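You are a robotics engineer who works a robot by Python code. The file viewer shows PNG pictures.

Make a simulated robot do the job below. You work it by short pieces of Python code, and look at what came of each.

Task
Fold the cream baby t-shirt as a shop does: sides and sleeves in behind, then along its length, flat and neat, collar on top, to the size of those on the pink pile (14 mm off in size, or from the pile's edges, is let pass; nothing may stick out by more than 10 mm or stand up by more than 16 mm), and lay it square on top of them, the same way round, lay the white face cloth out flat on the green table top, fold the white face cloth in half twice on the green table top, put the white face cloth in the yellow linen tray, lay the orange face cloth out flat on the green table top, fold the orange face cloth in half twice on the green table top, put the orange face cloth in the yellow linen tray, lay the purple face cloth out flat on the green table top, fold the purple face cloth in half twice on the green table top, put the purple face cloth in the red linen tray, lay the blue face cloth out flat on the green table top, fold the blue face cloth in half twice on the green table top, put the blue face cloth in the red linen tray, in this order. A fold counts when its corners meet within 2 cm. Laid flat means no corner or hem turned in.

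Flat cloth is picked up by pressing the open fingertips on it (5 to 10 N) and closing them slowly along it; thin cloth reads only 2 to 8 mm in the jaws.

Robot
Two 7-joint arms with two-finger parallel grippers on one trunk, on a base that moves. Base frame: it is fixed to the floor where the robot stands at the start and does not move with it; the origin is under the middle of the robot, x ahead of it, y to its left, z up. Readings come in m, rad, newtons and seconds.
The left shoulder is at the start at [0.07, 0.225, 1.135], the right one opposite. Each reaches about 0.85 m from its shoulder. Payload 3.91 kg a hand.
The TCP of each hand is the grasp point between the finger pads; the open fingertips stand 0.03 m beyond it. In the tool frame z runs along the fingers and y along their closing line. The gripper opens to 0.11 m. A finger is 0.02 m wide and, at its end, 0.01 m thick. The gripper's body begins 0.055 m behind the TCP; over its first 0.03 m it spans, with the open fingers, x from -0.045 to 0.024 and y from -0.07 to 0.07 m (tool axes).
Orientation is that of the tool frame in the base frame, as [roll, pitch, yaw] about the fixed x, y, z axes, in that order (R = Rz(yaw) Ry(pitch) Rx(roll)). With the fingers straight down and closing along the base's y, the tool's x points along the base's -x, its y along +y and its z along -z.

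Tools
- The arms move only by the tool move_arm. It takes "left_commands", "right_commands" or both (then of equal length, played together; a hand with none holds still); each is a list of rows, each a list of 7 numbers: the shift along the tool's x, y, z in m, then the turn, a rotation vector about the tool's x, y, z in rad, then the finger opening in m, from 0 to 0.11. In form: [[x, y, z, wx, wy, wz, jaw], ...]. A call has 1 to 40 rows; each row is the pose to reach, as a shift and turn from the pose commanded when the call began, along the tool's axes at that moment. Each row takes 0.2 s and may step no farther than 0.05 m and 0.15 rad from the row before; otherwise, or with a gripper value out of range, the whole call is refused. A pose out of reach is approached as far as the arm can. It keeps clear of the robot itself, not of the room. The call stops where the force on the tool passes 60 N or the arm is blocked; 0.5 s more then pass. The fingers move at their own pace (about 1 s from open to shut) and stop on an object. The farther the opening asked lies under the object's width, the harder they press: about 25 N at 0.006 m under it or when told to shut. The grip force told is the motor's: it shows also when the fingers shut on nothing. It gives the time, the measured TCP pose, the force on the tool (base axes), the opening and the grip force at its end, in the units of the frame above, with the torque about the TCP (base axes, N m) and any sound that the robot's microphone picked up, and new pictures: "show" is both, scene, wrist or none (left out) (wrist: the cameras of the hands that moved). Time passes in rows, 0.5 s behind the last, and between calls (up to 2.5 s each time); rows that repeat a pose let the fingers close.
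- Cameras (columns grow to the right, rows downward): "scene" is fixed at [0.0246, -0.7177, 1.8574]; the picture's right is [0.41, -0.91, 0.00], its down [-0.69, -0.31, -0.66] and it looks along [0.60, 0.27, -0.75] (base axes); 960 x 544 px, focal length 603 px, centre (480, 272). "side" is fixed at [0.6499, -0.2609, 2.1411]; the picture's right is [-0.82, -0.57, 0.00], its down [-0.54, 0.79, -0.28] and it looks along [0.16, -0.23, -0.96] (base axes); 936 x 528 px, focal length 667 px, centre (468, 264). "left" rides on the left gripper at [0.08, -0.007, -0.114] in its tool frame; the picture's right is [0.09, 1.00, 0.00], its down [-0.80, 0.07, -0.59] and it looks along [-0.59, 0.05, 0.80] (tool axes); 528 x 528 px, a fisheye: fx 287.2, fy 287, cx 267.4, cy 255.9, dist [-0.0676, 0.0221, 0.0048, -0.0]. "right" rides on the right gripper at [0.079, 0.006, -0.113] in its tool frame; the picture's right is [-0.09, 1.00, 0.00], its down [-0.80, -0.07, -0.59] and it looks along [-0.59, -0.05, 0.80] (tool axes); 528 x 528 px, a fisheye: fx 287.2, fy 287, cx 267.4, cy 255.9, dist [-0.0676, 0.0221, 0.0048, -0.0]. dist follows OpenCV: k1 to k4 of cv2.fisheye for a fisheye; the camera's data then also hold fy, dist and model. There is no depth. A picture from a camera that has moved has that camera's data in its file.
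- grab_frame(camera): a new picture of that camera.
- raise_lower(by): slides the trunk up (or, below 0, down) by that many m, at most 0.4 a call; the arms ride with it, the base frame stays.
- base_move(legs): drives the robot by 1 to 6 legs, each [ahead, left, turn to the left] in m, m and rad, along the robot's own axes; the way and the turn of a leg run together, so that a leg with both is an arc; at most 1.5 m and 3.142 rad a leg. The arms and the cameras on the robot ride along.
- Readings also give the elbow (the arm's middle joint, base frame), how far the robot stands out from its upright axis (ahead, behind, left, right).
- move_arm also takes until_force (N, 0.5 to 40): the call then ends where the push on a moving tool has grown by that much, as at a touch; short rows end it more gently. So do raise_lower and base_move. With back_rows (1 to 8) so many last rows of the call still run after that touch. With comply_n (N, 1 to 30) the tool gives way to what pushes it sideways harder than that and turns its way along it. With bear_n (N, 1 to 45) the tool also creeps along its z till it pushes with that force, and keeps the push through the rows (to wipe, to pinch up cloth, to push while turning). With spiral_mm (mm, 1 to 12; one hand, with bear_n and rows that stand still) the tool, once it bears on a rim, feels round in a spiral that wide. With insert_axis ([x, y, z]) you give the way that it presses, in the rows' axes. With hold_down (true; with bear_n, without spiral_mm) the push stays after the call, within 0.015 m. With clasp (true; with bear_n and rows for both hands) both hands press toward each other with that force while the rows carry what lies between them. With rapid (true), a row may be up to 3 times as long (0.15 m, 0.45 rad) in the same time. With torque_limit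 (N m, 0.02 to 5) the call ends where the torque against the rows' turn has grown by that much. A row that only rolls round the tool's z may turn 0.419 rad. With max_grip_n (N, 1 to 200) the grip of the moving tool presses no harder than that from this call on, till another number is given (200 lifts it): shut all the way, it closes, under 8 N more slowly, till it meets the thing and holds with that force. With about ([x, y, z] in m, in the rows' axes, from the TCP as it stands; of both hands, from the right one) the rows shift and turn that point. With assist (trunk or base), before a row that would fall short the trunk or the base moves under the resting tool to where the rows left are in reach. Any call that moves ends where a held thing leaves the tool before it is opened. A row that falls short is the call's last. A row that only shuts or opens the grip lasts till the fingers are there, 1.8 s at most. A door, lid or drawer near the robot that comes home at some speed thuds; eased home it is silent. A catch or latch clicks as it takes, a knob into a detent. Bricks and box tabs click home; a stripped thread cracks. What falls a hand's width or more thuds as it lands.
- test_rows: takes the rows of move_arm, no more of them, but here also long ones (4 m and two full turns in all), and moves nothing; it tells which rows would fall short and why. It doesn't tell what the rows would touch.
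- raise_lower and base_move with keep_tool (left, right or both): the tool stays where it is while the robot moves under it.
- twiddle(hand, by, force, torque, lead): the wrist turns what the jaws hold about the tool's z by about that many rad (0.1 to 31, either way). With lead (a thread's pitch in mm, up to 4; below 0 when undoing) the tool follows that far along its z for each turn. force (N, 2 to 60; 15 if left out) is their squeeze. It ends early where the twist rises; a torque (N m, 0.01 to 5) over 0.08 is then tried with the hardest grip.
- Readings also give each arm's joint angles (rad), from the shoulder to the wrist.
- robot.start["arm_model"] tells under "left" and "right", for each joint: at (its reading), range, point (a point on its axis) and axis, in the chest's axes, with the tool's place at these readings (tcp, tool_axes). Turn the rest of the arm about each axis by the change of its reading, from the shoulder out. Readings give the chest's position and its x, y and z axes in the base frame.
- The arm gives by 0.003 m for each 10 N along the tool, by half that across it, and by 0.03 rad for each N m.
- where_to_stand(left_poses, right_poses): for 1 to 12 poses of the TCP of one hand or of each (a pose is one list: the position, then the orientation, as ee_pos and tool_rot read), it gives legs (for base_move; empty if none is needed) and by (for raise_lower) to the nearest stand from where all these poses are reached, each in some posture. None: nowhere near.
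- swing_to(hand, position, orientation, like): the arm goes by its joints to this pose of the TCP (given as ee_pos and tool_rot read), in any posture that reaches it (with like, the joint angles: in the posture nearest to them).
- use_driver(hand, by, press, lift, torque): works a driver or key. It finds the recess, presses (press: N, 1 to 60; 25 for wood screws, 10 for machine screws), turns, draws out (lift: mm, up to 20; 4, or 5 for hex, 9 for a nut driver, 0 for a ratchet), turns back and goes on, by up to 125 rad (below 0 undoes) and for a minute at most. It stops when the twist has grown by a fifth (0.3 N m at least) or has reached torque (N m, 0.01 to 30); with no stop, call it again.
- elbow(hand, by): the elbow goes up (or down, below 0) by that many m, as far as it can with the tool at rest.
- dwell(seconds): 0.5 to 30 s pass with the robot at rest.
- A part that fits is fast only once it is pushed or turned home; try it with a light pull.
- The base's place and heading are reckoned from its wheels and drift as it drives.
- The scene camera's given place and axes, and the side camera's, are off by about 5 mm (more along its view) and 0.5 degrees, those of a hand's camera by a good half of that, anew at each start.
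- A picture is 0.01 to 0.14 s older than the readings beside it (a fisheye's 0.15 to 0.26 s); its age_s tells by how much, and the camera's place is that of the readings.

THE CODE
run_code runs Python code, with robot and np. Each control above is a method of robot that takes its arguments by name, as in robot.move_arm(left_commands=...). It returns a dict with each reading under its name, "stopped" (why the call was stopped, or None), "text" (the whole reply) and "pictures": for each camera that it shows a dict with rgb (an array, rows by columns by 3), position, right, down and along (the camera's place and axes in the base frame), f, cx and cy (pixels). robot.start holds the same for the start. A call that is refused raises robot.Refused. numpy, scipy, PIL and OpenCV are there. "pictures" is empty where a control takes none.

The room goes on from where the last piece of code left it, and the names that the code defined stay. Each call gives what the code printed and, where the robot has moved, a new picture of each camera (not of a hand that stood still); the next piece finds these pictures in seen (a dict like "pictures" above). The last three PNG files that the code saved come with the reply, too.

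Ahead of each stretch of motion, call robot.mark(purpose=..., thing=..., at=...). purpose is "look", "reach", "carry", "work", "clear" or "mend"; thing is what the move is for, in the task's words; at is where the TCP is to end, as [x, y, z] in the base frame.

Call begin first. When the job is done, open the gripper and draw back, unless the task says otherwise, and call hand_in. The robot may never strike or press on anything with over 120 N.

Request:
begin()

```text
The code runs in /workdir/runs/start0.
t: 0.0
left_ee_pos: [0.5168, -0.0045, 1.1438]
left_tool_rot: [3.14, 0.0, -3.142]
left_force: [0.0, 0.0, 0.0]
left_wrist_torque: [0.0, 0.0, 0.0]
left_opening: 0.11
left_grip_force: 0.1
left_joint angles: [2.482, -0.148, -2.251, 1.068, -1.463, 1.15, 2.51]
left_elbow: [0.26, 0.165, 1.36]
right_ee_pos: [0.3487, -0.5325, 1.1427]
right_tool_rot: [-3.142, -0.002, 3.14]
right_force: [0.0, 0.0, 0.0]
right_wrist_torque: [0.0, 0.0, 0.0]
right_opening: 0.11
right_grip_force: 0.1
right_joint angles: [0.065, 2.532, -0.236, 1.557, -1.464, 0.958, 1.459]
right_elbow: [0.074, -0.401, 1.379]
trunk travel left (down, up): [-0.63, 0.31]
robot x, y, heading: [0.0019, -0.0018, -0.002]
stands out: [0.57, 0.26, 0.28, 0.6]
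chest position: [0.0039, -0.0025, 1.1345]
chest axes: [[1.0, 0.0, -0.0034], [0.0, 1.0, 0.0022], [0.0034, -0.0022, 1.0]]
at 0 s; pictures: scene, right, left, side
```

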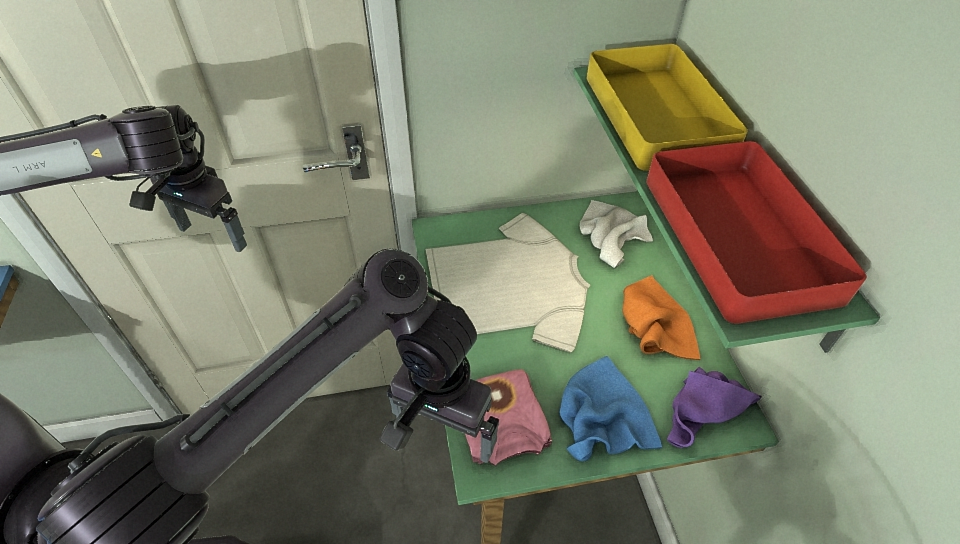

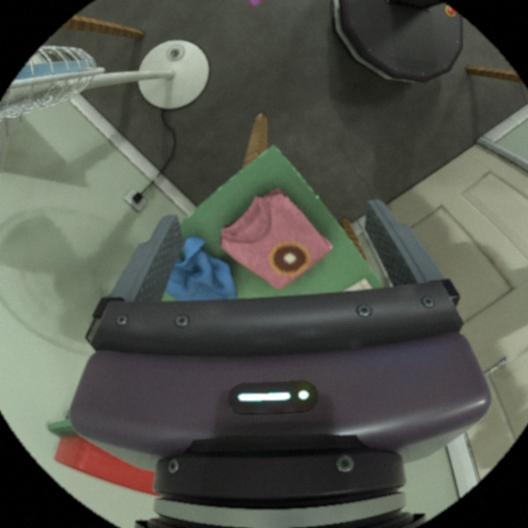

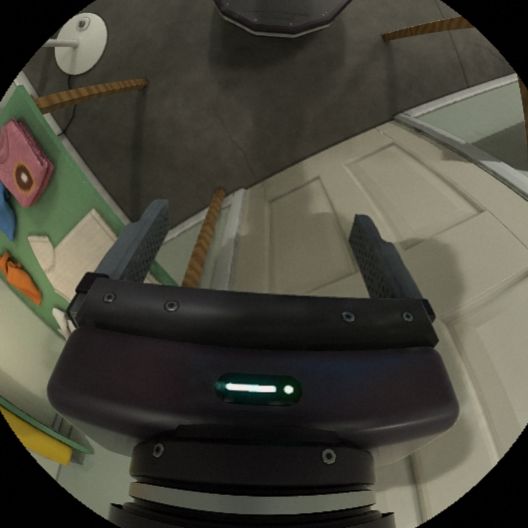

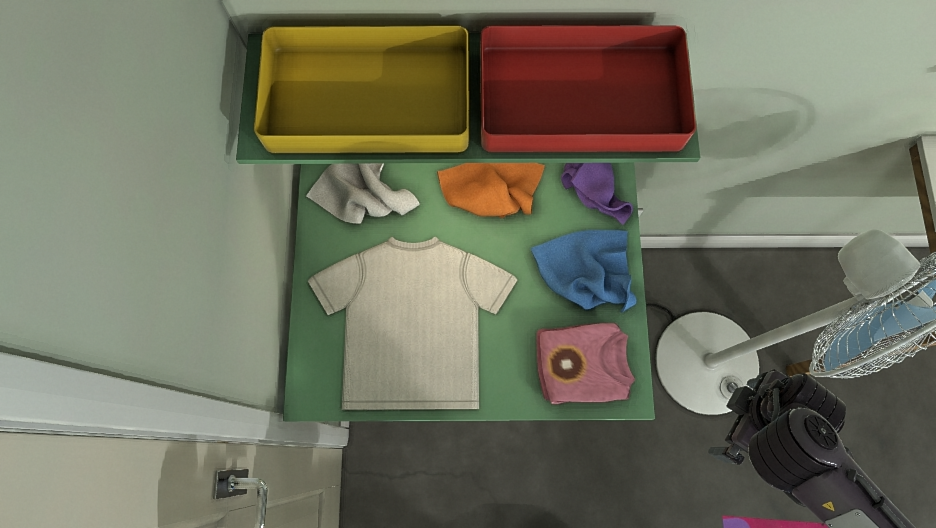

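```python
import numpy as np, cv2, os, json
from PIL import Image
print(os.getcwd())
S=robot.start
print([k for k in S.keys()])
for k,p in S['pictures'].items():
    print(k,{a:(b if a!='rgb' else b.shape) for a,b in p.items()})
print(S['arm_model'])
def zoom(p,box,s=3,name='z.png'):
    im=Image.fromarray(p['rgb'] if isinstance(p,dict) else p).crop(box)
    im=im.resize((int(im.width*s),int(im.height*s)),Image.BICUBIC); im.save(name)
zoom(S['pictures']['side'],(220,0,720,440),2.6,'a.png')
zoom(S['pictures']['scene'],(390,20,900,530),2.4,'b.png')
```

```text
/workdir/runs/start0
['stopped', 'text', 't', 'left_ee_pos', 'left_tool_rot', 'left_force', 'left_wrist_torque', 'left_opening', 'left_grip_force', 'left_joint angles', 'left_elbow', 'right_ee_pos', 'right_tool_rot', 'right_force', 'right_wrist_torque', 'right_opening', 'right_grip_force', 'right_joint angles', 'right_elbow', 'trunk travel left (down, up)', 'robot x, y, heading', 'stands out', 'chest position', 'chest axes', 'pictures', 'arm_model']
scene {'position': array([ 0.0246, -0.7177,  1.8574]), 'right': array([ 0.4064, -0.9137,  0.    ]), 'down': array([-0.6882, -0.3061, -0.6578]), 'along': array([ 0.601 ,  0.2674, -0.7532]), 'f': 603.1, 'cx': 480.0, 'cy': 272.0, 'age_s': 0.081, 'rgb': (544, 960, 3)}
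right {'position': array([ 0.2699, -0.5264,  1.257 ]), 'right': array([ 0.0887,  0.9961, -0.001 ]), 'down': array([ 0.801 , -0.0709,  0.5945]), 'along': array([ 0.5921, -0.0535, -0.8041]), 'f': 287.2, 'cx': 267.4, 'cy': 255.9, 'fy': 287.0, 'dist': array([-0.0676,  0.0221,  0.0048, -0.    ]), 'model': 'fisheye', 'age_s': 0.175, 'rgb': (528, 528, 3)}
left {'position': array([ 0.4356, -0.0112,  1.258 ]), 'right': array([-8.770e-02,  9.961e-01,  1.000e-04]), 'down': array([0.8007, 0.0704, 0.595 ]), 'along': array([ 0.5927,  0.0523, -0.8037]), 'f': 287.2, 'cx': 267.4, 'cy': 255.9, 'fy': 287.0, 'dist': array([-0.0676,  0.0221,  0.0048, -0.    ]), 'model': 'fisheye', 'age_s': 0.162, 'rgb': (528, 528, 3)}
side {'position': array([ 0.6499, -0.2609,  2.1411]), 'right': array([-0.8245, -0.5659,  0.    ]), 'down': array([-0.5433,  0.7917, -0.2793]), 'along': array([ 0.1581, -0.2303, -0.9602]), 'f': 666.9, 'cx': 468.0, 'cy': 264.0, 'age_s': 0.067, 'rgb': (528, 936, 3)}
{'left': {'at': [2.48151, -0.14765, -2.25078, 1.06814, -1.46276, 1.15035, 2.51031], 'range': [[-1.15192, 2.96706], [-0.40143, 2.56563], [-2.56563, 2.56563], [0.03491, 2.51327], [-1.46608, 1.46608], [-2.00713, 2.00713], [-3.00197, 3.00197]], 'point': [[0.0662, 0.1575, 0.0001], [0.0662, 0.2275, -0.0001], [0.1205, 0.2144, 0.0704], [0.2559, 0.1685, 0.2256], [0.4522, -0.039, 0.2334], [0.5077, 0.0013, 0.203], [0.5081, 0.0011, 0.148]], 'axis': [[0.0, -1.0, 0.0022], [-0.792, 0.0014, 0.6105], [-0.6039, 0.1454, -0.7837], [0.6724, 0.621, -0.4029], [-0.323, -0.2436, -0.9145], [-0.5897, 0.8076, -0.0068], [-0.0072, 0.0031, 1.0]], 'slides': [False, False, False, False, False, False, False], 'tcp': [0.5091, 0.0007, 0.013], 'tool_axes': [[-1.0, 0.0006, -0.0072], [0.0006, 1.0, -0.0031], [0.0072, -0.0031, -1.0]]}, 'right': {'at': [0.06405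, 2.53195, -0.23475, 1.55648, -1.46416, 0.95871, 1.4591], 'range': [[-1.15192, 2.96706], [-0.40143, 2.56563], [-2.56563, 2.56563], [0.03491, 2.51327], [-1.46608, 1.46608], [-2.00713, 2.00713], [-3.00197, 3.00197]], 'point': [[0.0661, -0.1525, 0.0008], [0.0661, -0.2225, 0.0009], [0.0612, -0.2738, 0.0746], [0.0692, -0.3975, 0.2453], [0.3466, -0.4656, 0.246], [0.3399, -0.5268, 0.2031], [0.3402, -0.527, 0.1481]], 'axis': [[0.0, -1.0, 0.0022], [-0.9977, -0.0001, -0.0674], [-0.0552, -0.5708, 0.8192], [0.1946, 0.7986, 0.5695], [-0.0692, -0.568, 0.8201], [0.9936, -0.1128, 0.0056], [0.0053, -0.0036, -1.0]], 'slides': [False, False, False, False, False, False, False], 'tcp': [0.3409, -0.5274, 0.0131], 'tool_axes': [[-1.0, 0.0013, -0.0053], [0.0013, 1.0, -0.0036], [0.0053, -0.0036, -1.0]]}}
at 0 s; pictures: a.png, b.png
```

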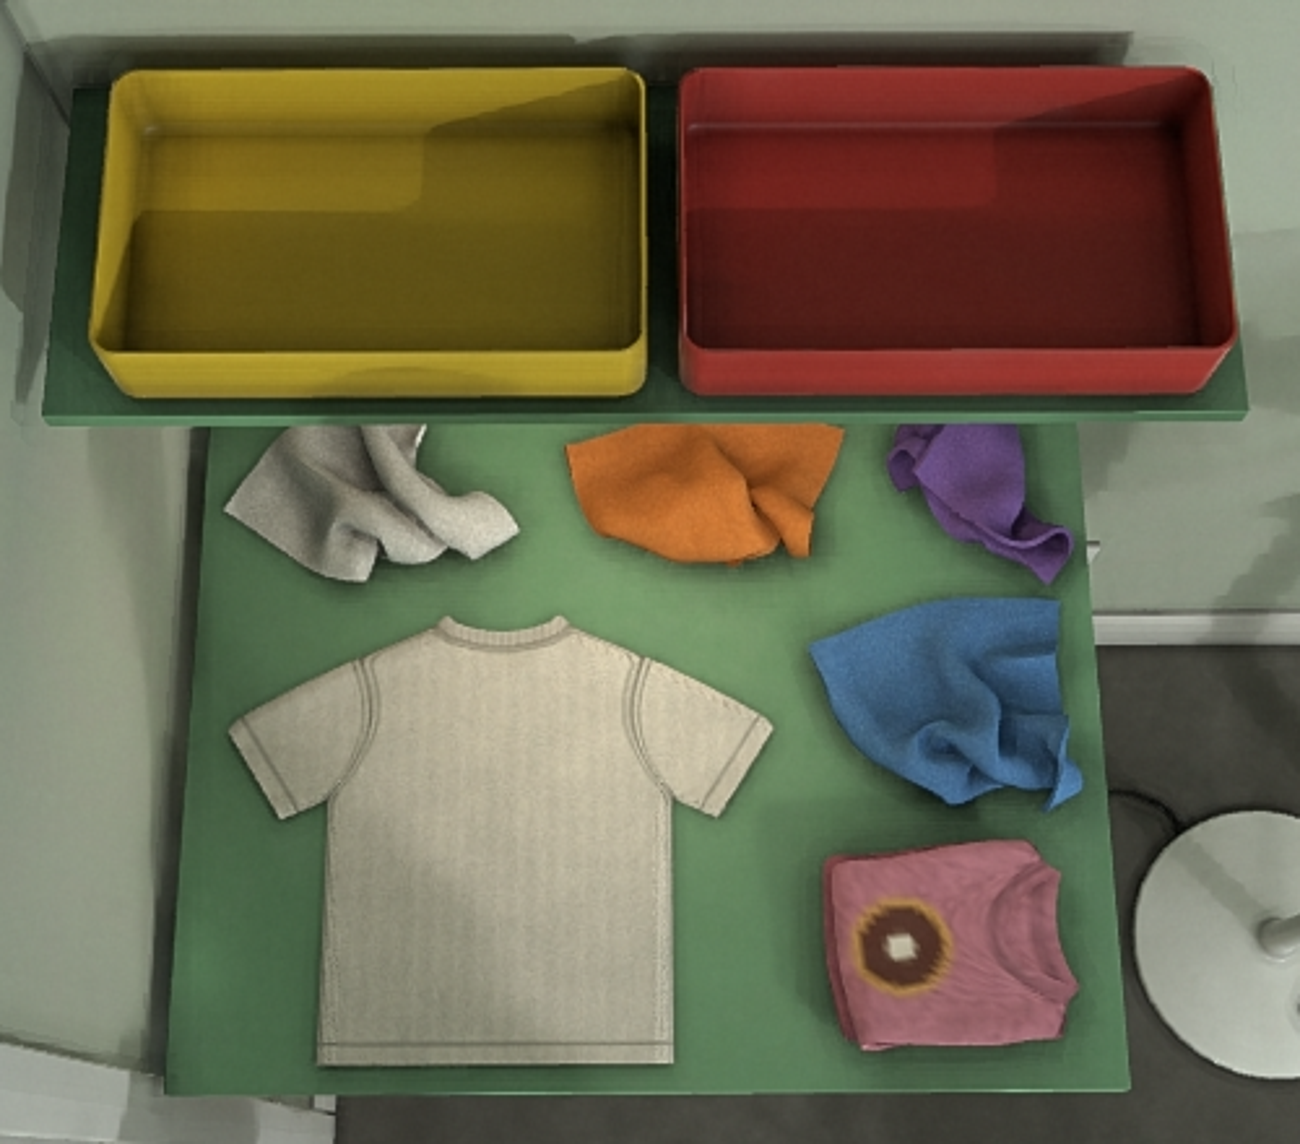

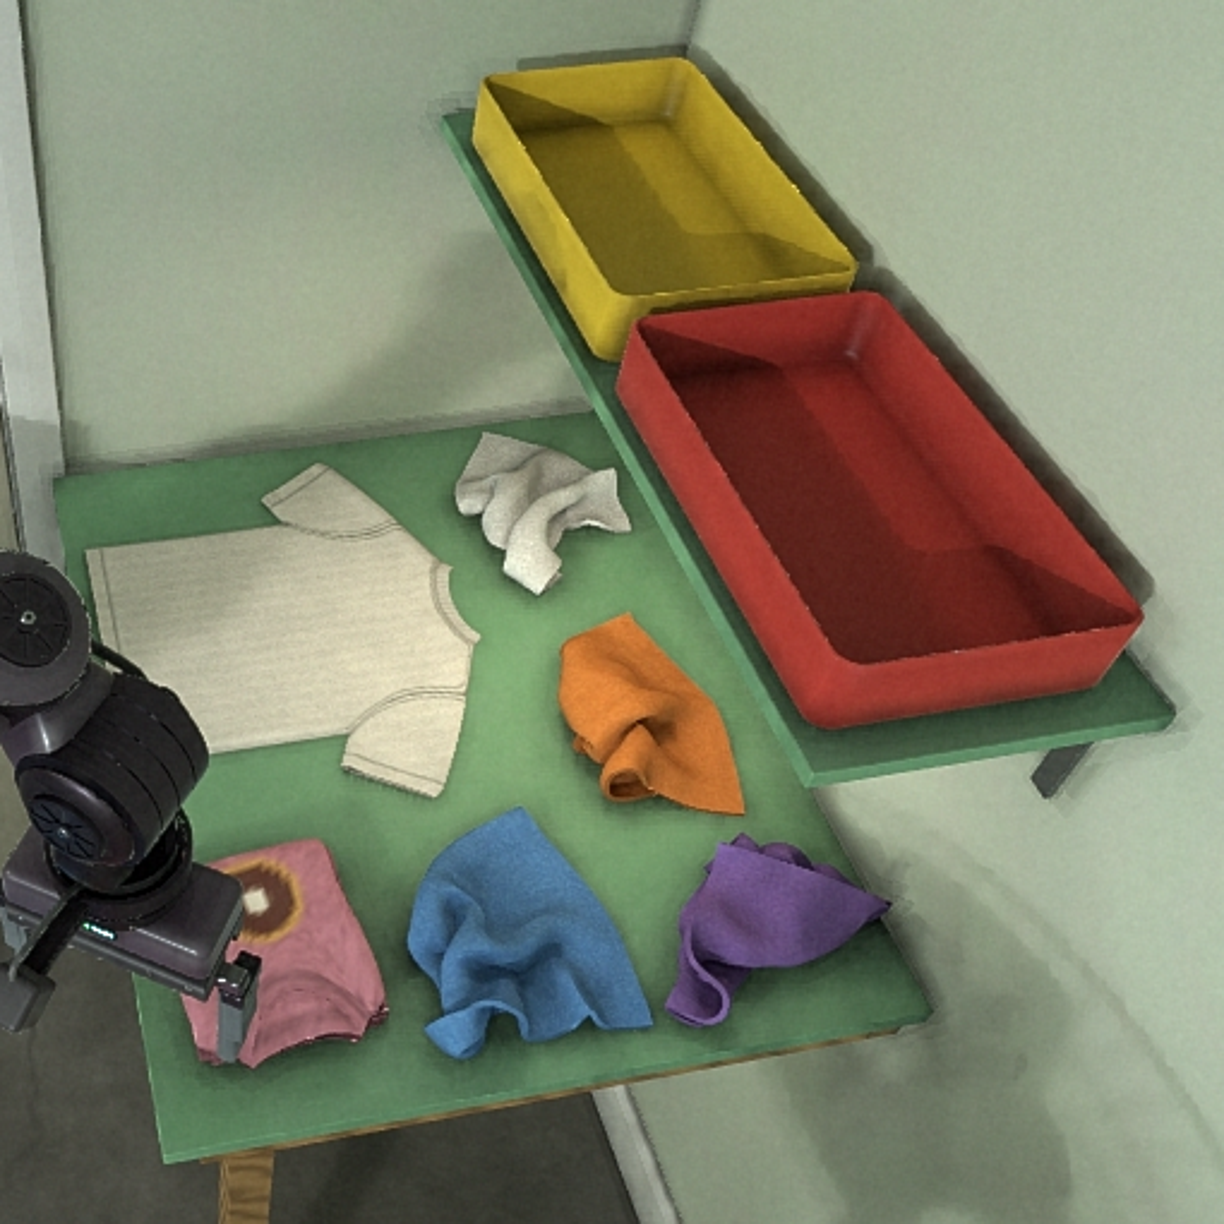

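```python
from scipy.spatial.transform import Rotation as Rot
def ray(p,uv):
    u,v=uv
    if p.get('model')=='fisheye':
        K=np.array([[p['f'],0,p['cx']],[0,p['fy'],p['cy']],[0,0,1.]])
        x,y=cv2.fisheye.undistortPoints(np.array([[[u,v]]],float),K,np.array(p['dist'],float))[0,0]
    else:
        x,y=(u-p['cx'])/p['f'],(v-p['cy'])/p['f']
    d=x*np.array(p['right'])+y*np.array(p['down'])+np.array(p['along'])
    return np.array(p['position']),d/np.linalg.norm(d)
def proj(p,P):
    P=np.asarray(P,float)
    q=P-np.array(p['position'])
    X=q@np.array(p['right']);Y=q@np.array(p['down']);Z=q@np.array(p['along'])
    if p.get('model')=='fisheye':
        r=np.hypot(X,Y)+1e-12; th=np.arctan2(r,Z); k=p['dist']
        td=th*(1+k[0]*th**2+k[1]*th**4+k[2]*th**6+k[3]*th**8)
        return np.stack([p['cx']+p['f']*td*X/r,p['cy']+p['fy']*td*Y/r],-1)
    return np.stack([p['cx']+p['f']*X/Z,p['cy']+p['f']*Y/Z],-1)
def onz(p,uv,z):
    o,d=ray(p,uv); return o+d*(z-o[2])/d[2]
def tri(*obs):
    A=np.zeros((3,3));b=np.zeros(3)
    R=[ray(p,uv) for p,uv in obs]
    for o,d in R:
        M=np.eye(3)-np.outer(d,d);A+=M;b+=M@o
    P=np.linalg.solve(A,b)
    return P,[np.linalg.norm(np.cross(P-o,d)) for o,d in R]
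np.set_printoptions(precision=4,suppress=True,linewidth=160)
sd=S['pictures']['side'];sc=S['pictures']['scene']
A=lambda x,y:(220+x/2.6-.5,y/2.6-.5)
B=lambda x,y:(390+x/2.4-.5,20+y/2.4-.5)
pts={'tabFL':(A(165,1092),B(54,479)),'tabFR':(A(1130,1088),B(163,1160)),
'hemL':(A(317,1064),B(85,549)),'slL_top':(A(229,729),B(320,463)),'slL_bot':(A(282,819),B(261,500)),
'slR_top':(A(774,726),B(437,797)),'slR_bot':(A(719,817),B(341,767)),'colL':(A(445,616),B(451,567)),'colR':(A(563,616),B(481,638)),
'shelfFL':(A(42,415),B(441,117)),'shelfFR':(A(1249,411),B(811,775)),
'blueC':(A(808,648),B(522,807)),'blueC2':(A(1059,601),B(652,1025)),'whiteC':(A(224,511),B(484,432)),'orC':(A(566,446),B(629,613)),
'redFR':(A(1232,345),B(848,659)),'redBR':(A(1208,72),B(1141,613)),'redFL':(A(683,345),B(637,321)),'redBL':(A(683,73),B(874,293)),
'yelFL':(A(94,345),B(485,77)),'yelBL':(A(116,76),B(683,59)),'yelFR':(A(642,346),B(620,293)),
'pinkcol':(A(1061,873),B(385,1005))}
W={}
for k,(a,b) in pts.items():
    P,e=tri((sd,a),(sc,b));W[k]=P;print(k,P,np.round(e,4))
```

```text
tabFL [ 0.9917 -0.1047  0.7716] [0.0094 0.0094]
tabFR [ 0.3796 -0.5269  0.7712] [0.0108 0.0108]
hemL [ 0.9062 -0.1878  0.7803] [0.0098 0.0098]
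slL_top [ 1.1291 -0.3591  0.7756] [0.0098 0.0098]
slL_bot [ 1.0465 -0.3242  0.7795] [0.0099 0.0099]
slR_top [ 0.7652 -0.6116  0.7788] [0.0092 0.0092]
slR_bot [ 0.7595 -0.523   0.781 ] [0.0096 0.0096]
colL [ 1.0423 -0.5366  0.7734] [0.0101 0.0101]
colR [ 0.9616 -0.5923  0.7753] [0.0093 0.0093]
shelfFL [ 1.2124 -0.4218  1.1597] [0.009 0.009]
shelfFR [ 0.6027 -0.843   1.1657] [0.0069 0.0069]
blueC [ 0.7791 -0.6823  0.7863] [0.0071 0.0071]
blueC2 [ 0.6297 -0.8349  0.7783] [0.0092 0.0092]
whiteC [ 1.2515 -0.5066  0.7745] [0.0095 0.0095]
orC [ 1.0461 -0.7164  0.782 ] [0.009 0.009]
redFR [ 0.635  -0.8363  1.2316] [0.0049 0.0049]
redBR [ 0.7361 -0.9849  1.2347] [0.006 0.006]
redFL [ 0.8978 -0.6587  1.2245] [0.0061 0.0061]
redBL [ 0.9997 -0.808   1.2259] [0.0079 0.0079]
yelFL [ 1.1796 -0.4631  1.2242] [0.0079 0.0079]
yelBL [ 1.2856 -0.6114  1.2221] [0.0087 0.0087]
yelFR [ 0.9148 -0.6412  1.2319] [0.0064 0.0064]
pinkcol [ 0.5229 -0.6322  0.8392] [0.0018 0.0018]
at 0 s; pictures: none, as the robot has not moved
```

```python
import time
FL=W['tabFL'][:2].copy(); eu=(W['tabFR']-W['tabFL'])[:2]; eu/=np.linalg.norm(eu); ev=np.array([-eu[1],eu[0]])
def T(P):
    P=np.asarray(P); return np.array([(P[:2]-FL)@eu,(P[:2]-FL)@ev,P[2]])
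print(eu,ev,np.arctan2(ev[1],ev[0]))
for k in W: print(k,T(W[k]))
print('robot',T([0,0,0]))
lc=S['pictures']['left'];rc=S['pictures']['right']
P,e=tri((sd,(262,484)),(sc,(352,162)));print('handle knee',T(P),e)
P,e=tri((sd,(219,484)),(sc,(356,150)));print('handle plate',T(P),e)
P,e=tri((rc,(174,74)),(lc,(81,44)),(sd,(709,362)));print('fan base',T(P),e)
P,e=tri((rc,(20,75)),(sd,(900,305)));print('fan head',T(P),e)
P,e=tri((rc,(102,72)),(sd,(812,372)));print('fan head edge',T(P),e)
for n,uv in dict(doorfoot=(396,120),doorfoot2=(243,190),legA=(383,38),tableleg=(221,190),tableleg2=(148,83),base=(283,36)).items(): print('L',n,T(onz(lc,uv,0)))
for n,uv in dict(legA=(467,71),tableleg=(262,115),legB=(143,35),purple=(255,3),doorfoot=(479,143)).items(): print('R',n,T(onz(rc,uv,0)))
print('tabBR',T(onz(sc,B(933,1018),0.771)),T(onz(sc,B(163,1160),0.771)))
print('pink thing',T(onz(sd,(725,518),0)),T(onz(sd,(820,520),0)))
zoom(lc,(0,0,528,528),2,'a.png');zoom(rc,(0,0,528,528),2,'b.png');zoom(sd,(600,100,936,528),2.5,'c.png')
```

```text
[-0.8232 -0.5678] [ 0.5678 -0.8232] -0.9670202771889355
tabFL [0.     0.     0.7716]
tabFR [0.7436 0.     0.7712]
hemL [0.1176 0.0198 0.7803]
slL_top [0.0313 0.2874 0.7756]
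slL_bot [0.0795 0.2118 0.7795]
slR_top [0.4742 0.2887 0.7788]
slR_bot [0.4286 0.2126 0.781 ]
colL [0.2036 0.3843 0.7734]
colR [0.3016 0.3843 0.7753]
shelfFL [-0.0016  0.3864  1.1597]
shelfFR [0.7394 0.3869 1.1657]
blueC [0.5029 0.3548 0.7863]
blueC2 [0.7126 0.3955 0.7783]
whiteC [0.0143 0.4783 0.7745]
orC [0.3026 0.5344 0.782 ]
redFR [0.7091 0.3997 1.2316]
redBR [0.7101 0.5795 1.2347]
redFL [0.3918 0.4027 1.2245]
redBL [0.3927 0.5835 1.2259]
yelFL [0.0488 0.4017 1.2242]
yelBL [0.0458 0.584  1.2221]
yelFR [0.3679 0.398  1.2319]
pinkcol [0.6854 0.1681 0.8392]
robot [ 0.7569 -0.6492  0.    ]
handle knee [ 0.0366 -0.1168  1.0032] [np.float64(0.011611494720961174), np.float64(0.011611494720961206)]
handle plate [-0.0437 -0.1129  0.9745] [np.float64(0.006901442376997237), np.float64(0.006901442376997146)]
fan base [ 1.1404  0.2267 -0.0175] [np.float64(0.007406426870394433), np.float64(0.0034938582897163922), np.float64(0.0095488530497525)]
fan head [1.235  0.2345 0.8166] [np.float64(0.012265331206674578), np.float64(0.012265331206674534)]
fan head edge [1.0135 0.0876 0.885 ] [np.float64(0.001228292395559034), np.float64(0.0012282923955590562)]
L doorfoot [-0.0172 -0.8392  0.    ]
L doorfoot2 [-0.0087 -0.025   0.    ]
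L legA [ 0.3722 -0.952   0.    ]
L tableleg [0.0459 0.066  0.    ]
L tableleg2 [0.6907 0.0561 0.    ]
L base [ 0.5445 -0.5461  0.    ]
R legA [ 0.3647 -0.9529  0.    ]
R tableleg [0.7149 0.0675 0.    ]
R legB [1.3929 0.1824 0.    ]
R purple [ 1.1452 -0.2537  0.    ]
R doorfoot [-0.0269 -0.8421  0.    ]
tabBR [0.7459 0.6113 0.771 ] [ 0.7441 -0.0108  0.771 ]
pink thing [ 1.1432 -0.2406  0.    ] [ 1.4283 -0.2469  0.    ]
at 0 s; pictures: a.png, b.png, c.png
```

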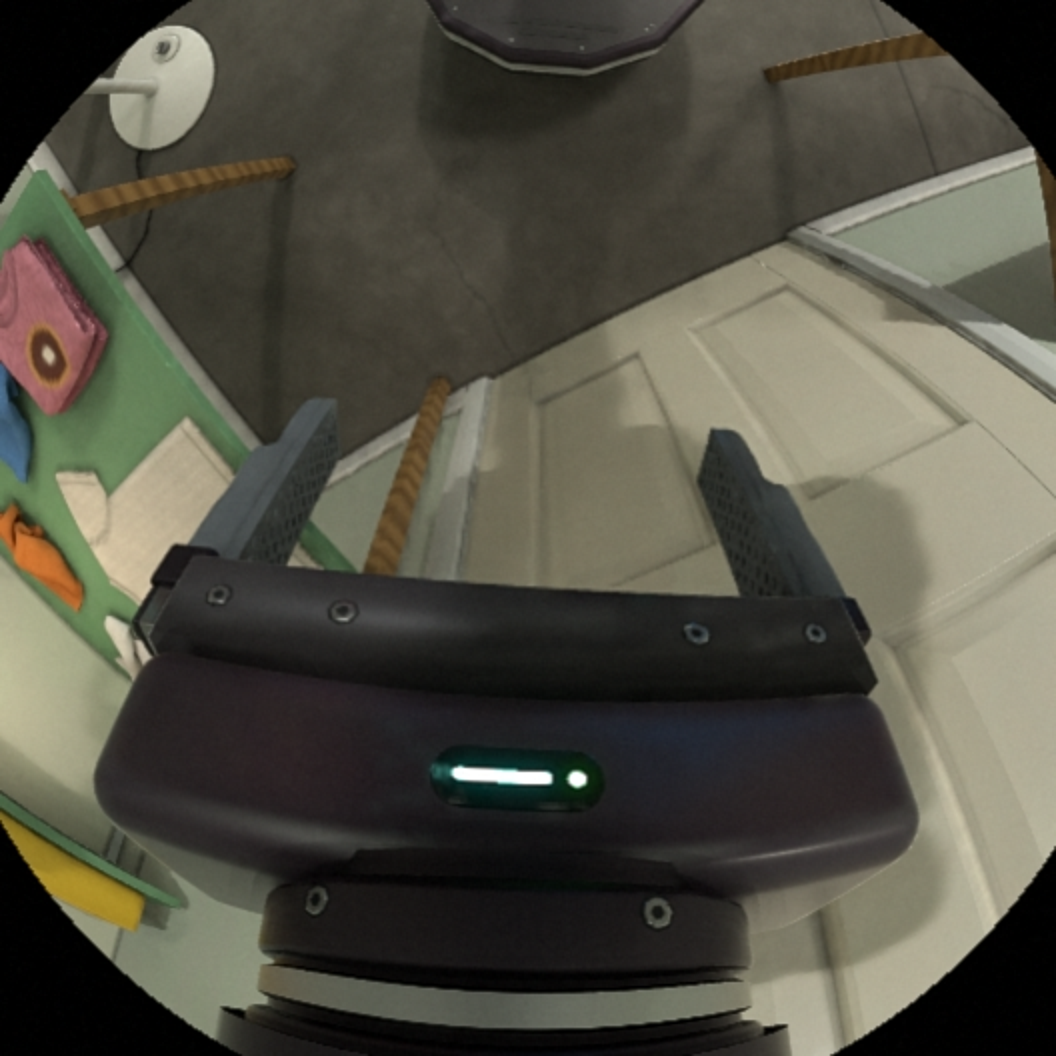

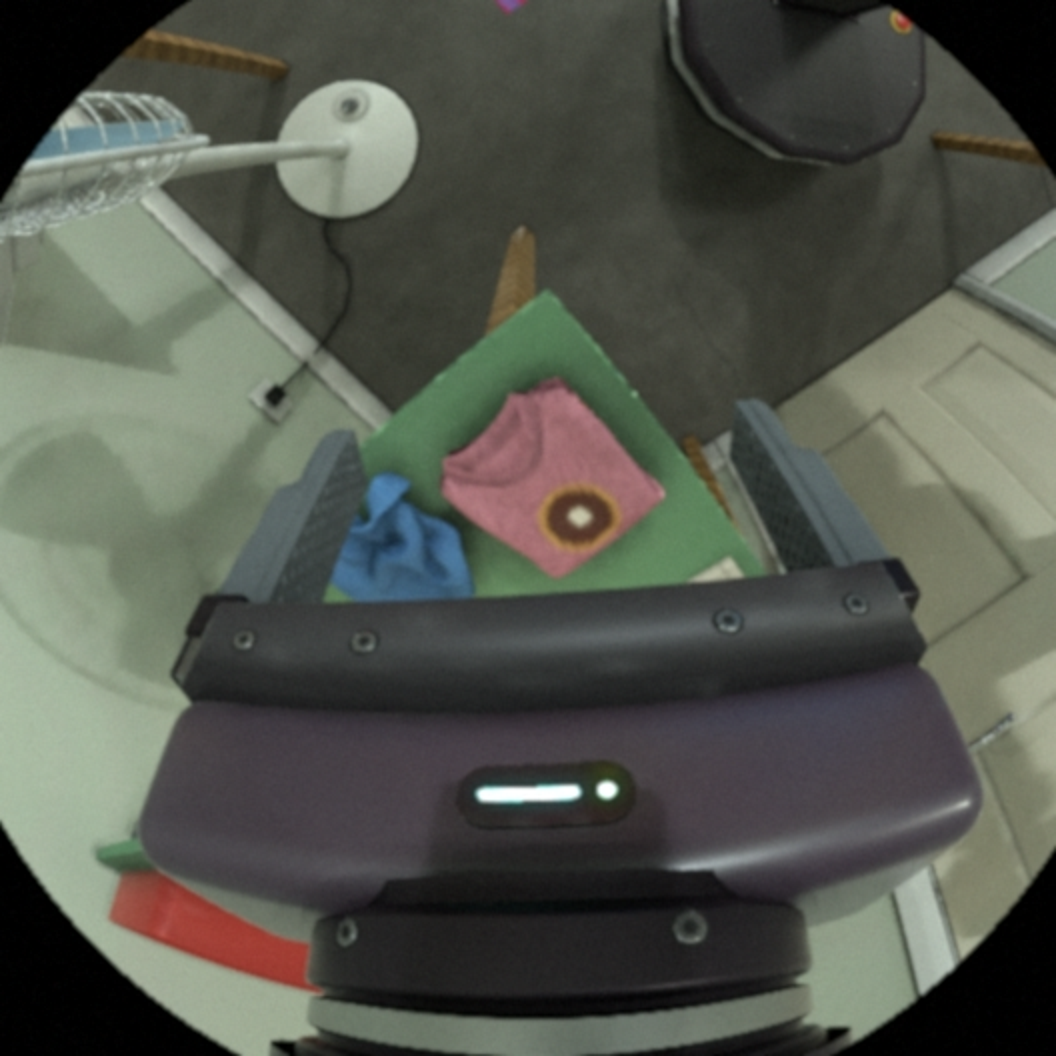

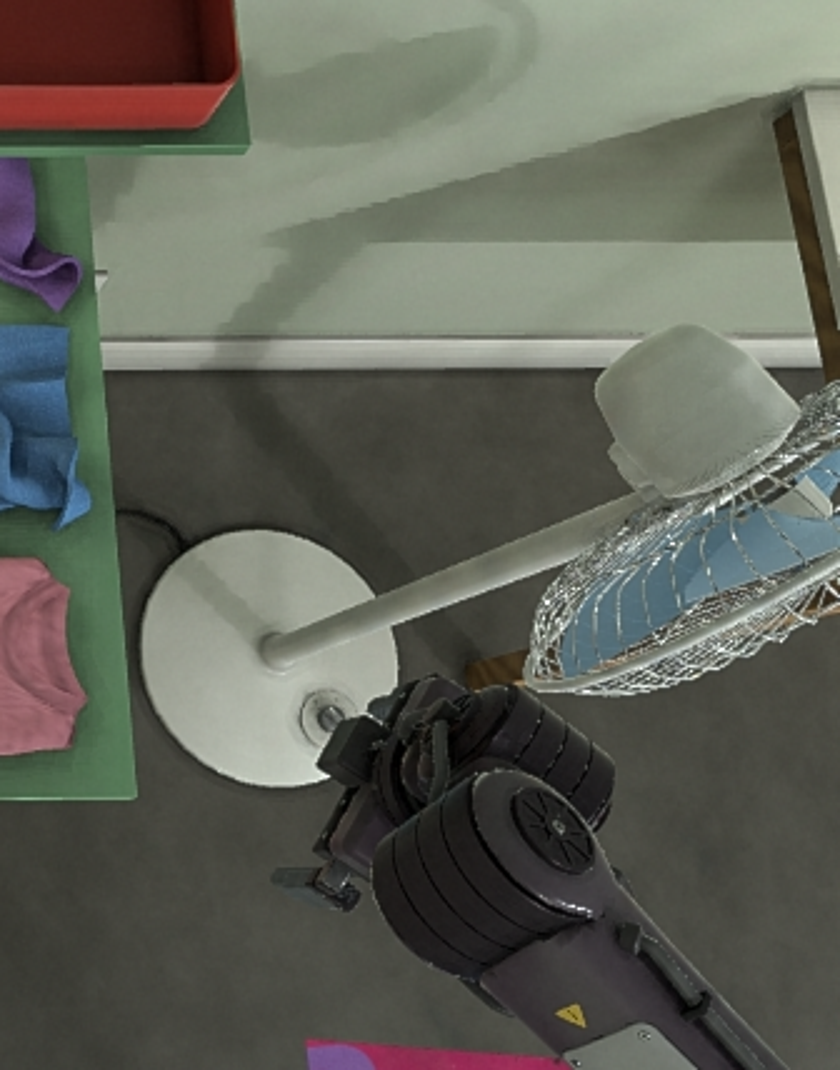

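```python
from scipy.optimize import least_squares
AM=S['arm_model']
def rodr(a,t):
    K=np.array([[0,-a[2],a[1]],[a[2],0,-a[0]],[-a[1],a[0],0]]);return np.eye(3)+np.sin(t)*K+(1-np.cos(t))*K@K
for h in AM:
    m=AM[h]; m['ax']=[np.array(a)/np.linalg.norm(a) for a in m['axis']]; m['pt']=np.array(m['point']); m['lo']=np.array(m['range'])[:,0]; m['hi']=np.array(m['range'])[:,1]
def fk(h,q):
    m=AM[h];R=np.eye(3);t=np.zeros(3);pts=[];axs=[]
    for i in range(7):
        p=m['pt'][i];pts.append(R@p+t);axs.append(R@m['ax'][i])
        Ri=rodr(m['ax'][i],q[i]-m['at'][i]); t=R@(p-Ri@p)+t; R=R@Ri
    return R@np.array(m['tcp'])+t,R@np.array(m['tool_axes']).T,np.array(pts),np.array(axs)
for h in AM:
    p,R,pts,axs=fk(h,np.zeros(7));print(h,p,'\n',R,'\n',np.c_[pts,axs])
def ik(h,p,R,q0,wq=0.0,qn=None,n=60):
    m=AM[h];q=np.array(q0,float)
    for it in range(n):
        pp,RR,pts,axs=fk(h,q)
        e=np.r_[p-pp,0.3*Rot.from_matrix(R@RR.T).as_rotvec()]
        if np.linalg.norm(e)<2e-4: break
        J=np.vstack([np.cross(axs,pp-pts).T,0.3*axs.T])
        for k in range(3):
            dq=J.T@np.linalg.solve(J@J.T+1e-4*np.eye(6),e)
            bad=((q<=m['lo']+1e-6)&(dq<0))|((q>=m['hi']-1e-6)&(dq>0))
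            if not bad.any():break
            J[:,bad]=0
        dq*=min(1,0.3/np.abs(dq).max()); q=np.clip(q+dq,m['lo'],m['hi'])
    return q,np.linalg.norm(e)
def sols(h,p,R,N=60,seed=0):
    rng=np.random.default_rng(seed);m=AM[h];out=[]
    for i in range(N):
        q,e=ik(h,np.array(p,float),R,rng.uniform(m['lo'],m['hi']))
        if e<1e-3: out.append((q,fk(h,q)[2]))
    return out
Rd=np.diag([-1.,1,-1])
for p in [(0.35,0.15,-0.335),(0.6,0.15,-0.335),(0.35,0.0,-0.335),(0.6,0.0,-0.335),(0.5,0.1,-0.2),(0.5,0.1,-0.45)]:
    o=sols('left',p,Rd,40);o.sort(key=lambda s:s[1][3][2]);print(p,len(o))
    for q,pts in o[::max(1,len(o)//5)]: print('   ',np.round(q,2),'elb',np.round(pts[3],2),'j5',np.round(pts[4],2))
print(robot.test_rows(left_commands=[[0.1,0,0.1,0,0,0,0.11]]))
```

```text
left [ 0.0691  0.2256 -0.8501] 
 [[-1.     -0.0001  0.0034]
 [-0.      1.     -0.0023]
 [-0.0034 -0.0023 -1.    ]] 
 [[ 0.0662  0.1575  0.0001  0.     -1.      0.0022]
 [ 0.0662  0.2275 -0.      1.      0.0001  0.0034]
 [ 0.0665  0.2273 -0.09   -0.0033  0.0022  1.    ]
 [ 0.0871  0.2268 -0.3     0.0001 -1.      0.0022]
 [ 0.0681  0.2262 -0.5851  1.      0.0001  0.0034]
 [ 0.0684  0.226  -0.6601  0.0001 -1.      0.0023]
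 [ 0.0686  0.2259 -0.7151 -0.0034  0.0023  1.    ]]
right [ 0.069  -0.2243 -0.849 ] 
 [[-1.     -0.0001  0.0034]
 [-0.0001  1.     -0.0023]
 [-0.0034 -0.0023 -1.    ]] 
 [[ 0.0661 -0.1525  0.0008  0.     -1.      0.0022]
 [ 0.0661 -0.2225  0.0009 -1.      0.     -0.0034]
 [ 0.0665 -0.2227 -0.089   0.0035 -0.0021 -1.    ]
 [ 0.0872 -0.2232 -0.299  -0.     -1.      0.0022]
 [ 0.0682 -0.2238 -0.584  -1.      0.     -0.0035]
 [ 0.0684 -0.224  -0.659   0.     -1.      0.0022]
 [ 0.0686 -0.2241 -0.714   0.0034 -0.0023 -1.    ]]
code4:28: RuntimeWarning: divide by zero encountered in scalar divide
  dq*=min(1,0.3/np.abs(dq).max()); q=np.clip(q+dq,m['lo'],m['hi'])
(0.35, 0.15, -0.335) 2
    [ 1.53  0.78 -1.8   2.15 -1.37 -0.16  2.94] elb [ 0.29  0.42 -0.01] j5 [ 0.36  0.15 -0.07]
    [ 1.54  0.78 -1.81  2.15 -1.37 -0.16  2.94] elb [ 0.29  0.42 -0.01] j5 [ 0.36  0.15 -0.07]
(0.6, 0.15, -0.335) 4
    [ 0.62 -0.13  0.03  1.23 -0.43 -1.88  0.46] elb [ 0.26  0.19 -0.23] j5 [ 0.54  0.18 -0.17]
    [ 0.67 -0.02 -0.35  1.19  0.67 -1.9  -0.35] elb [ 0.27  0.22 -0.22] j5 [ 0.53  0.13 -0.17]
    [ 1.68  0.25 -2.11  1.03 -1.18  0.35  2.39] elb [0.36 0.29 0.02] j5 [ 0.58  0.13 -0.07]
    [ 1.82  0.17 -2.43  1.13 -0.89  0.55  2.61] elb [0.36 0.27 0.06] j5 [ 0.57  0.13 -0.08]
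(0.35, 0.0, -0.335) 3
    [ 1.73  0.18 -1.97  1.92 -1.17  0.03 -3.  ] elb [0.36 0.26 0.04] j5 [ 0.35  0.   -0.07]
    [ 1.82  0.14 -2.06  1.93 -1.07  0.08 -2.96] elb [0.36 0.25 0.07] j5 [ 0.34  0.   -0.07]
    [ 2.04  0.   -2.27  1.97 -0.77  0.2  -2.83] elb [0.34 0.21 0.12] j5 [ 0.34  0.   -0.07]
(0.6, 0.0, -0.335) 5
    [ 0.74 -0.29 -0.2   0.98 -0.36 -1.78  0.69] elb [ 0.28  0.14 -0.2 ] j5 [ 0.54  0.05 -0.16]
    [ 0.83 -0.31 -0.48  0.83  0.88 -1.77 -0.33] elb [ 0.29  0.13 -0.18] j5 [ 0.53 -0.02 -0.16]
    [ 1.04 -0.25 -0.12  0.51 -1.33 -1.59  1.6 ] elb [ 0.33  0.15 -0.13] j5 [ 0.6   0.08 -0.15]
    [ 1.58 -0.21 -2.11  0.58 -1.26  0.45  2.43] elb [ 0.36  0.15 -0.01] j5 [ 0.58 -0.02 -0.08]
    [ 1.7  -0.22 -2.4   0.78 -0.98  0.68  2.72] elb [0.36 0.15 0.03] j5 [ 0.56 -0.02 -0.09]
(0.5, 0.1, -0.2) 2
    [ 2.    0.4  -1.96  1.61 -1.35  0.38  2.74] elb [0.33 0.33 0.11] j5 [0.47 0.09 0.06]
    [ 2.22  0.3  -2.27  1.67 -1.03  0.57  2.88] elb [0.31 0.3  0.17] j5 [0.46 0.09 0.05]
(0.5, 0.1, -0.45) 5
    [ 0.27 -0.12 -0.1   1.4  -0.68 -1.71  0.8 ] elb [ 0.17  0.19 -0.28] j5 [ 0.45  0.15 -0.27]
    [ 0.36 -0.05 -0.53  1.31  1.08 -1.73 -0.56] elb [ 0.19  0.2  -0.27] j5 [ 0.44  0.06 -0.27]
    [ 0.45 -0.07 -0.6   1.17  1.46 -1.77 -0.89] elb [ 0.21  0.19 -0.26] j5 [ 0.45  0.04 -0.27]
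    [ 1.36  0.34 -1.89  1.29 -1.15 -0.09  2.53] elb [ 0.35  0.31 -0.07] j5 [ 0.51  0.1  -0.19]
    [ 1.66  0.16 -2.43  1.38 -0.75  0.23  2.85] elb [0.36 0.26 0.01] j5 [ 0.48  0.1  -0.19]
{'stopped': None, 'text': 'left hand would fall short: row 1 (row 1: joint 5, 7 at its end (1 is at the shoulder); short by 0.01 m and 0.0 rad; another posture of the arm reaches the last pose; with assist the robot looks for a place from which the rows are in reach)', 'left hand would fall short': 'row 1 (row 1: joint 5, 7 at its end (1 is at the shoulder); short by 0.01 m and 0.0 rad; another posture of the arm reaches the last pose; with assist the robot looks for a place from which the rows are in reach)', 'pictures': {}}
at 0 s; pictures: scene, side
```

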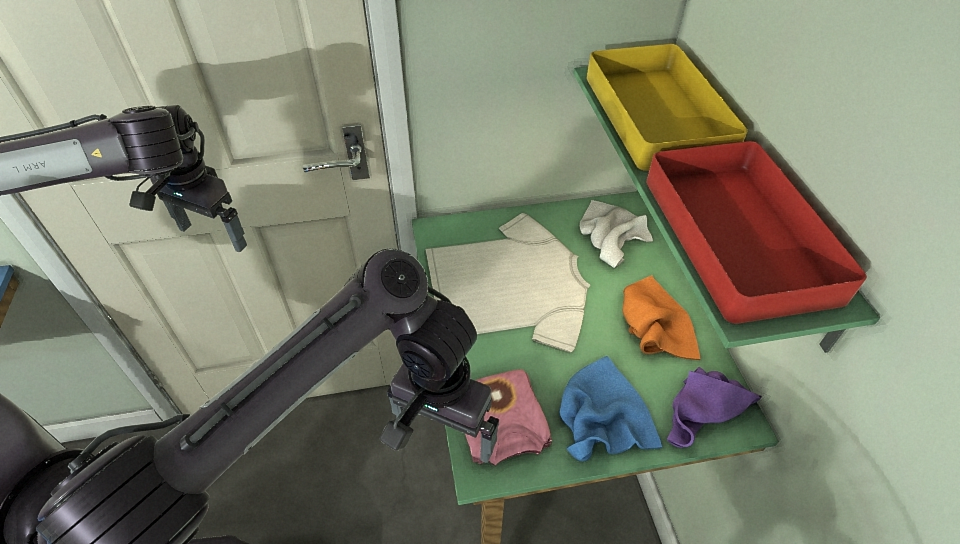

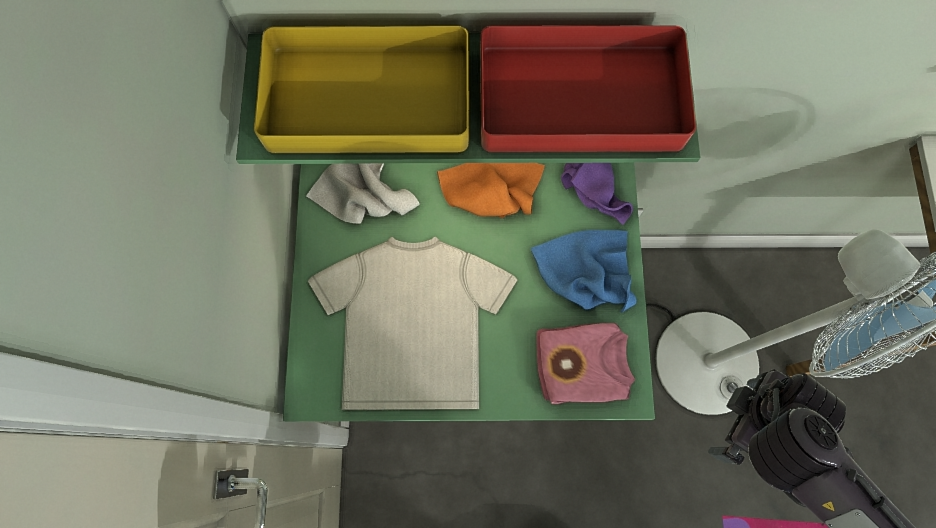

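```python
def fkb(h,Q):
    m=AM[h];N=len(Q);R=np.tile(np.eye(3),(N,1,1));t=np.zeros((N,3));pts=np.zeros((N,7,3));axs=np.zeros((N,7,3))
    for i in range(7):
        p=m['pt'][i];a=m['ax'][i];pts[:,i]=R@p+t;axs[:,i]=R@a
        K=np.array([[0,-a[2],a[1]],[a[2],0,-a[0]],[-a[1],a[0],0]]);th=(Q[:,i]-m['at'][i])[:,None,None]
        Ri=np.eye(3)+np.sin(th)*K+(1-np.cos(th))*(K@K)
        t=np.einsum('nij,nj->ni',R,p-Ri@p)+t;R=R@Ri
    return R@np.array(m['tcp'])+t,R@np.array(m['tool_axes']).T,pts,axs
def ikb(h,p,R,Q,n=40):
    m=AM[h];Q=Q.copy()
    for it in range(n):
        pp,RR,pts,axs=fkb(h,Q)
        e=np.c_[p-pp,0.3*Rot.from_matrix(R@RR.transpose(0,2,1)).as_rotvec()]
        J=np.concatenate([np.cross(axs,pp[:,None]-pts),0.3*axs],2).transpose(0,2,1)
        dq=np.einsum('nji,nj->ni',J,np.linalg.solve(J@J.transpose(0,2,1)+2e-4*np.eye(6),e[...,None])[...,0])
        dq*=np.minimum(1,0.4/(np.abs(dq).max(1)+1e-9))[:,None];Q=Q+dq
        Q[:,6]=(Q[:,6]+np.pi)%(2*np.pi)-np.pi
        Q[:,:6]=np.clip(Q[:,:6],m['lo'][:6],m['hi'][:6])
    ok=(np.linalg.norm(e,axis=1)<1.5e-3)&(np.abs(Q[:,6])<3.0)
    return Q[ok]
def upseeds(h,N=60,seed=0):
    rng=np.random.default_rng(seed);s=1 if h=='left' else -1
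    return np.c_[rng.uniform(0.3,2.2,N),rng.uniform(-0.3,1.1,N),-rng.uniform(1.0,2.55,N),rng.uniform(0.4,2,N),-rng.uniform(0.3,1.4,N),rng.uniform(-0.8,0.8,N),rng.uniform(-2,2,N)]
# tool orientation in table frame: cam = bearing of tool x (deg, from +u ccw); lean = horizontal vector (deg) by which the hand's top leans
def Rtool(cam,lean=(0,0)):
    a=np.radians(cam);x=np.array([np.cos(a),np.sin(a),0]);z=np.array([0,0,-1.]);R=np.c_[x,np.cross(z,x),z]
    l=np.radians(np.array(lean,float));return Rot.from_rotvec([-l[1],l[0],0]).as_matrix()@R
def chestT(bu,bv,hd,z):
    return np.array([bu,bv,z]),Rot.from_euler('z',np.radians(90+hd)).as_matrix()
def spheres(h,Q,c,Rc):
    pp,RR,pts,axs=fkb(h,Q);L=[];r=[]
    def seg(a,b,n,rad):
        for s in np.linspace(0,1,n):L.append(a+(b-a)*s);r.append(rad)
    seg(pts[:,1],pts[:,3],6,0.06);seg(pts[:,3],pts[:,4],7,0.04);seg(pts[:,4],pts[:,5],3,0.048)
    tl=lambda v:pp+RR@np.array(v)
    seg(pts[:,5],tl([0,0,-0.11]),3,0.042);seg(tl([-0.01,-0.038,-0.085]),tl([-0.01,0.038,-0.085]),3,0.036)
    seg(tl([0.085,0,-0.12]),tl([0.05,0,-0.13]),2,0.025);seg(tl([0,0,-0.04]),tl([0,0,0.01]),3,0.02)
    return np.stack(L,1)@Rc.T+c,np.array(r)
WALL=-0.02
def roomclear(P,r):
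    def box(lo,hi):
        d=np.maximum(np.maximum(np.array(lo)-P,P-np.array(hi)),0);return np.linalg.norm(d,axis=-1)-r
    d=np.minimum(P[...,0]-WALL-r,0.615-P[...,1]-r)
    d=np.minimum(d,box([0,0.385,1.14],[0.745,0.62,1.165]));d=np.minimum(d,box([-0.02,-0.26,0.96],[0.05,-0.09,1.03]))
    d=np.minimum(d,box([0.99,0.0,0.7],[1.4,0.4,1.45]))
    return d.min(-1)
def best_pair(stand,pl,Rl,pr,Rr):
    c,Rc=chestT(*stand);o={}
    for h,p,R in(('left',pl,Rl),('right',pr,Rr)):
        Q=ikb(h,Rc.T@(np.array(p)-c),Rc.T@R,upseeds(h,40),25)
        if not len(Q):return None
        P,r=spheres(h,Q,c,Rc);m=AM[h]
        o[h]=(Q,P,r,np.minimum(Q-m['lo'],m['hi']-Q).min(1),roomclear(P[:,:16],r[:16]))
    a,b=o['left'],o['right']
    D=(np.linalg.norm(a[1][:,None,:,None]-b[1][None,:,None,:],axis=-1)-a[2][:,None]-b[2][None,:]).min((2,3))
    sc_=np.minimum(np.minimum(D,np.minimum(a[4],a[3]*0.25)[:,None]),np.minimum(b[4],b[3]*0.25)[None,:])
    i,j=np.unravel_index(sc_.argmax(),sc_.shape)
    return sc_[i,j],D[i,j],a[0][i],b[0][j],a[4][i],a[1][i,5],b[1][j,5]
z0=0.805
K={'L0':((0.077,0.264,z0),Rtool(123),(0.14,0.033,z0),Rtool(90)),
'L1':((0.27,0.264,z0),Rtool(57,(15,0)),(0.21,0.033,z0),Rtool(90,(20,0))),
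'R0':((0.43,0.264,z0),Rtool(57),(0.367,0.033,z0),Rtool(90)),
'R1':((0.235,0.264,z0),Rtool(123,(-15,0)),(0.30,0.033,z0),Rtool(90,(-20,0))),
'far':((0.19,0.34,z0),Rtool(180,(-8,-10)),(0.315,0.34,z0),Rtool(0,(8,-10))),
'near':((0.19,0.04,z0),Rtool(180,(-8,0)),(0.315,0.04,z0),Rtool(0,(8,0)))}
t0=time.time()
for st in [(0.42,-0.24,0,1.25),(0.42,-0.24,0,1.32),(0.38,-0.24,0,1.28),(0.38,-0.24,10,1.28),(0.42,-0.24,15,1.28),(0.38,-0.2,0,1.33),(0.36,-0.24,-10,1.28)]:
    out=[]
    for k,v in K.items():
        r=best_pair(st,*v);out.append(k+(' none' if r is None else ' %.3f'%r[0]))
    print(st,out)
print(time.time()-t0)
for k,v in K.items(): print(k,best_pair((0.38,-0.24,0,1.28),*v))
```

```text
(0.42, -0.24, 0, 1.25) ['L0 none', 'L1 0.076', 'R0 0.074', 'R1 0.004', 'far 0.019', 'near -0.097']
(0.42, -0.24, 0, 1.32) ['L0 none', 'L1 0.079', 'R0 0.081', 'R1 0.027', 'far none', 'near -0.071']
(0.38, -0.24, 0, 1.28) ['L0 none', 'L1 0.079', 'R0 0.060', 'R1 0.004', 'far 0.008', 'near -0.089']
(0.38, -0.24, 10, 1.28) ['L0 -0.016', 'L1 0.049', 'R0 0.006', 'R1 0.023', 'far 0.030', 'near -0.072']
(0.42, -0.24, 15, 1.28) ['L0 none', 'L1 0.043', 'R0 0.004', 'R1 0.021', 'far 0.056', 'near -0.056']
(0.38, -0.2, 0, 1.33) ['L0 -0.044', 'L1 0.079', 'R0 0.072', 'R1 0.003', 'far 0.004', 'near -0.086']
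(0.36, -0.24, -10, 1.28) ['L0 none', 'L1 0.075', 'R0 0.087', 'R1 -0.005', 'far 0.000', 'near -0.102']
3.4655823707580566
L0 None
L1 (np.float64(0.07862415224573643), np.float64(0.07862415224573643), array([ 1.439 ,  0.043 , -2.2368,  1.0886, -1.1489,  0.0617, -1.0252]), array([ 1.1065, -0.0454, -1.9203,  1.5358, -0.8407, -0.4243, -0.1513]), np.float64(0.10027732667163332), array([0.1554, 0.1225, 1.2292]), array([0.5704, 0.0907, 1.1419]))
R0 (np.float64(0.059898249743735484), np.float64(0.0902968029964254), array([ 1.19  , -0.1618, -1.7403,  0.7021, -1.2195, -0.162 , -1.2792]), array([-0.134 ,  0.1778, -0.8826,  1.8787,  0.1421, -1.658 , -2.3878]), np.float64(0.08432206531194571), array([0.2205, 0.0972, 1.169 ]), array([ 0.641 , -0.2   ,  0.9839]))
R1 (np.float64(0.0035231988562303557), np.float64(0.08107245530341897), array([ 1.5949,  0.4134, -2.46  ,  1.3973, -0.4695,  0.2831,  0.1021]), array([ 0.2506, -0.0511, -1.2952,  1.4651,  0.3467, -1.9398, -2.2382]), np.float64(0.0035231988562303557), array([0.0435, 0.1063, 1.2719]), array([ 0.5686, -0.0935,  0.9932]))
far (np.float64(0.008394816683933479), np.float64(0.055811688449031706), array([ 1.536 ,  0.3992, -2.3978,  1.1936, -0.541 ,  0.1897,  0.9625]), array([ 1.0897, -0.1701, -1.4037,  0.488 , -1.0012, -0.382 ,  0.4523]), np.float64(0.008394816683933479), array([0.0484, 0.1072, 1.2562]), array([0.5326, 0.0873, 1.1494]))
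near (np.float64(-0.08898813378998334), np.float64(0.05667565323600202), array([ 1.6165,  0.7721, -2.5656,  2.1165, -0.5406, -0.3444,  1.0793]), array([ 0.9164,  0.1909, -1.6562,  1.6733, -1.243 , -0.6332,  1.3534]), np.float64(-0.08898813378998334), array([-0.049 ,  0.0493,  1.2737]), array([0.6403, 0.0624, 1.099 ]))
at 0 s; pictures: none, as the robot has not moved
```

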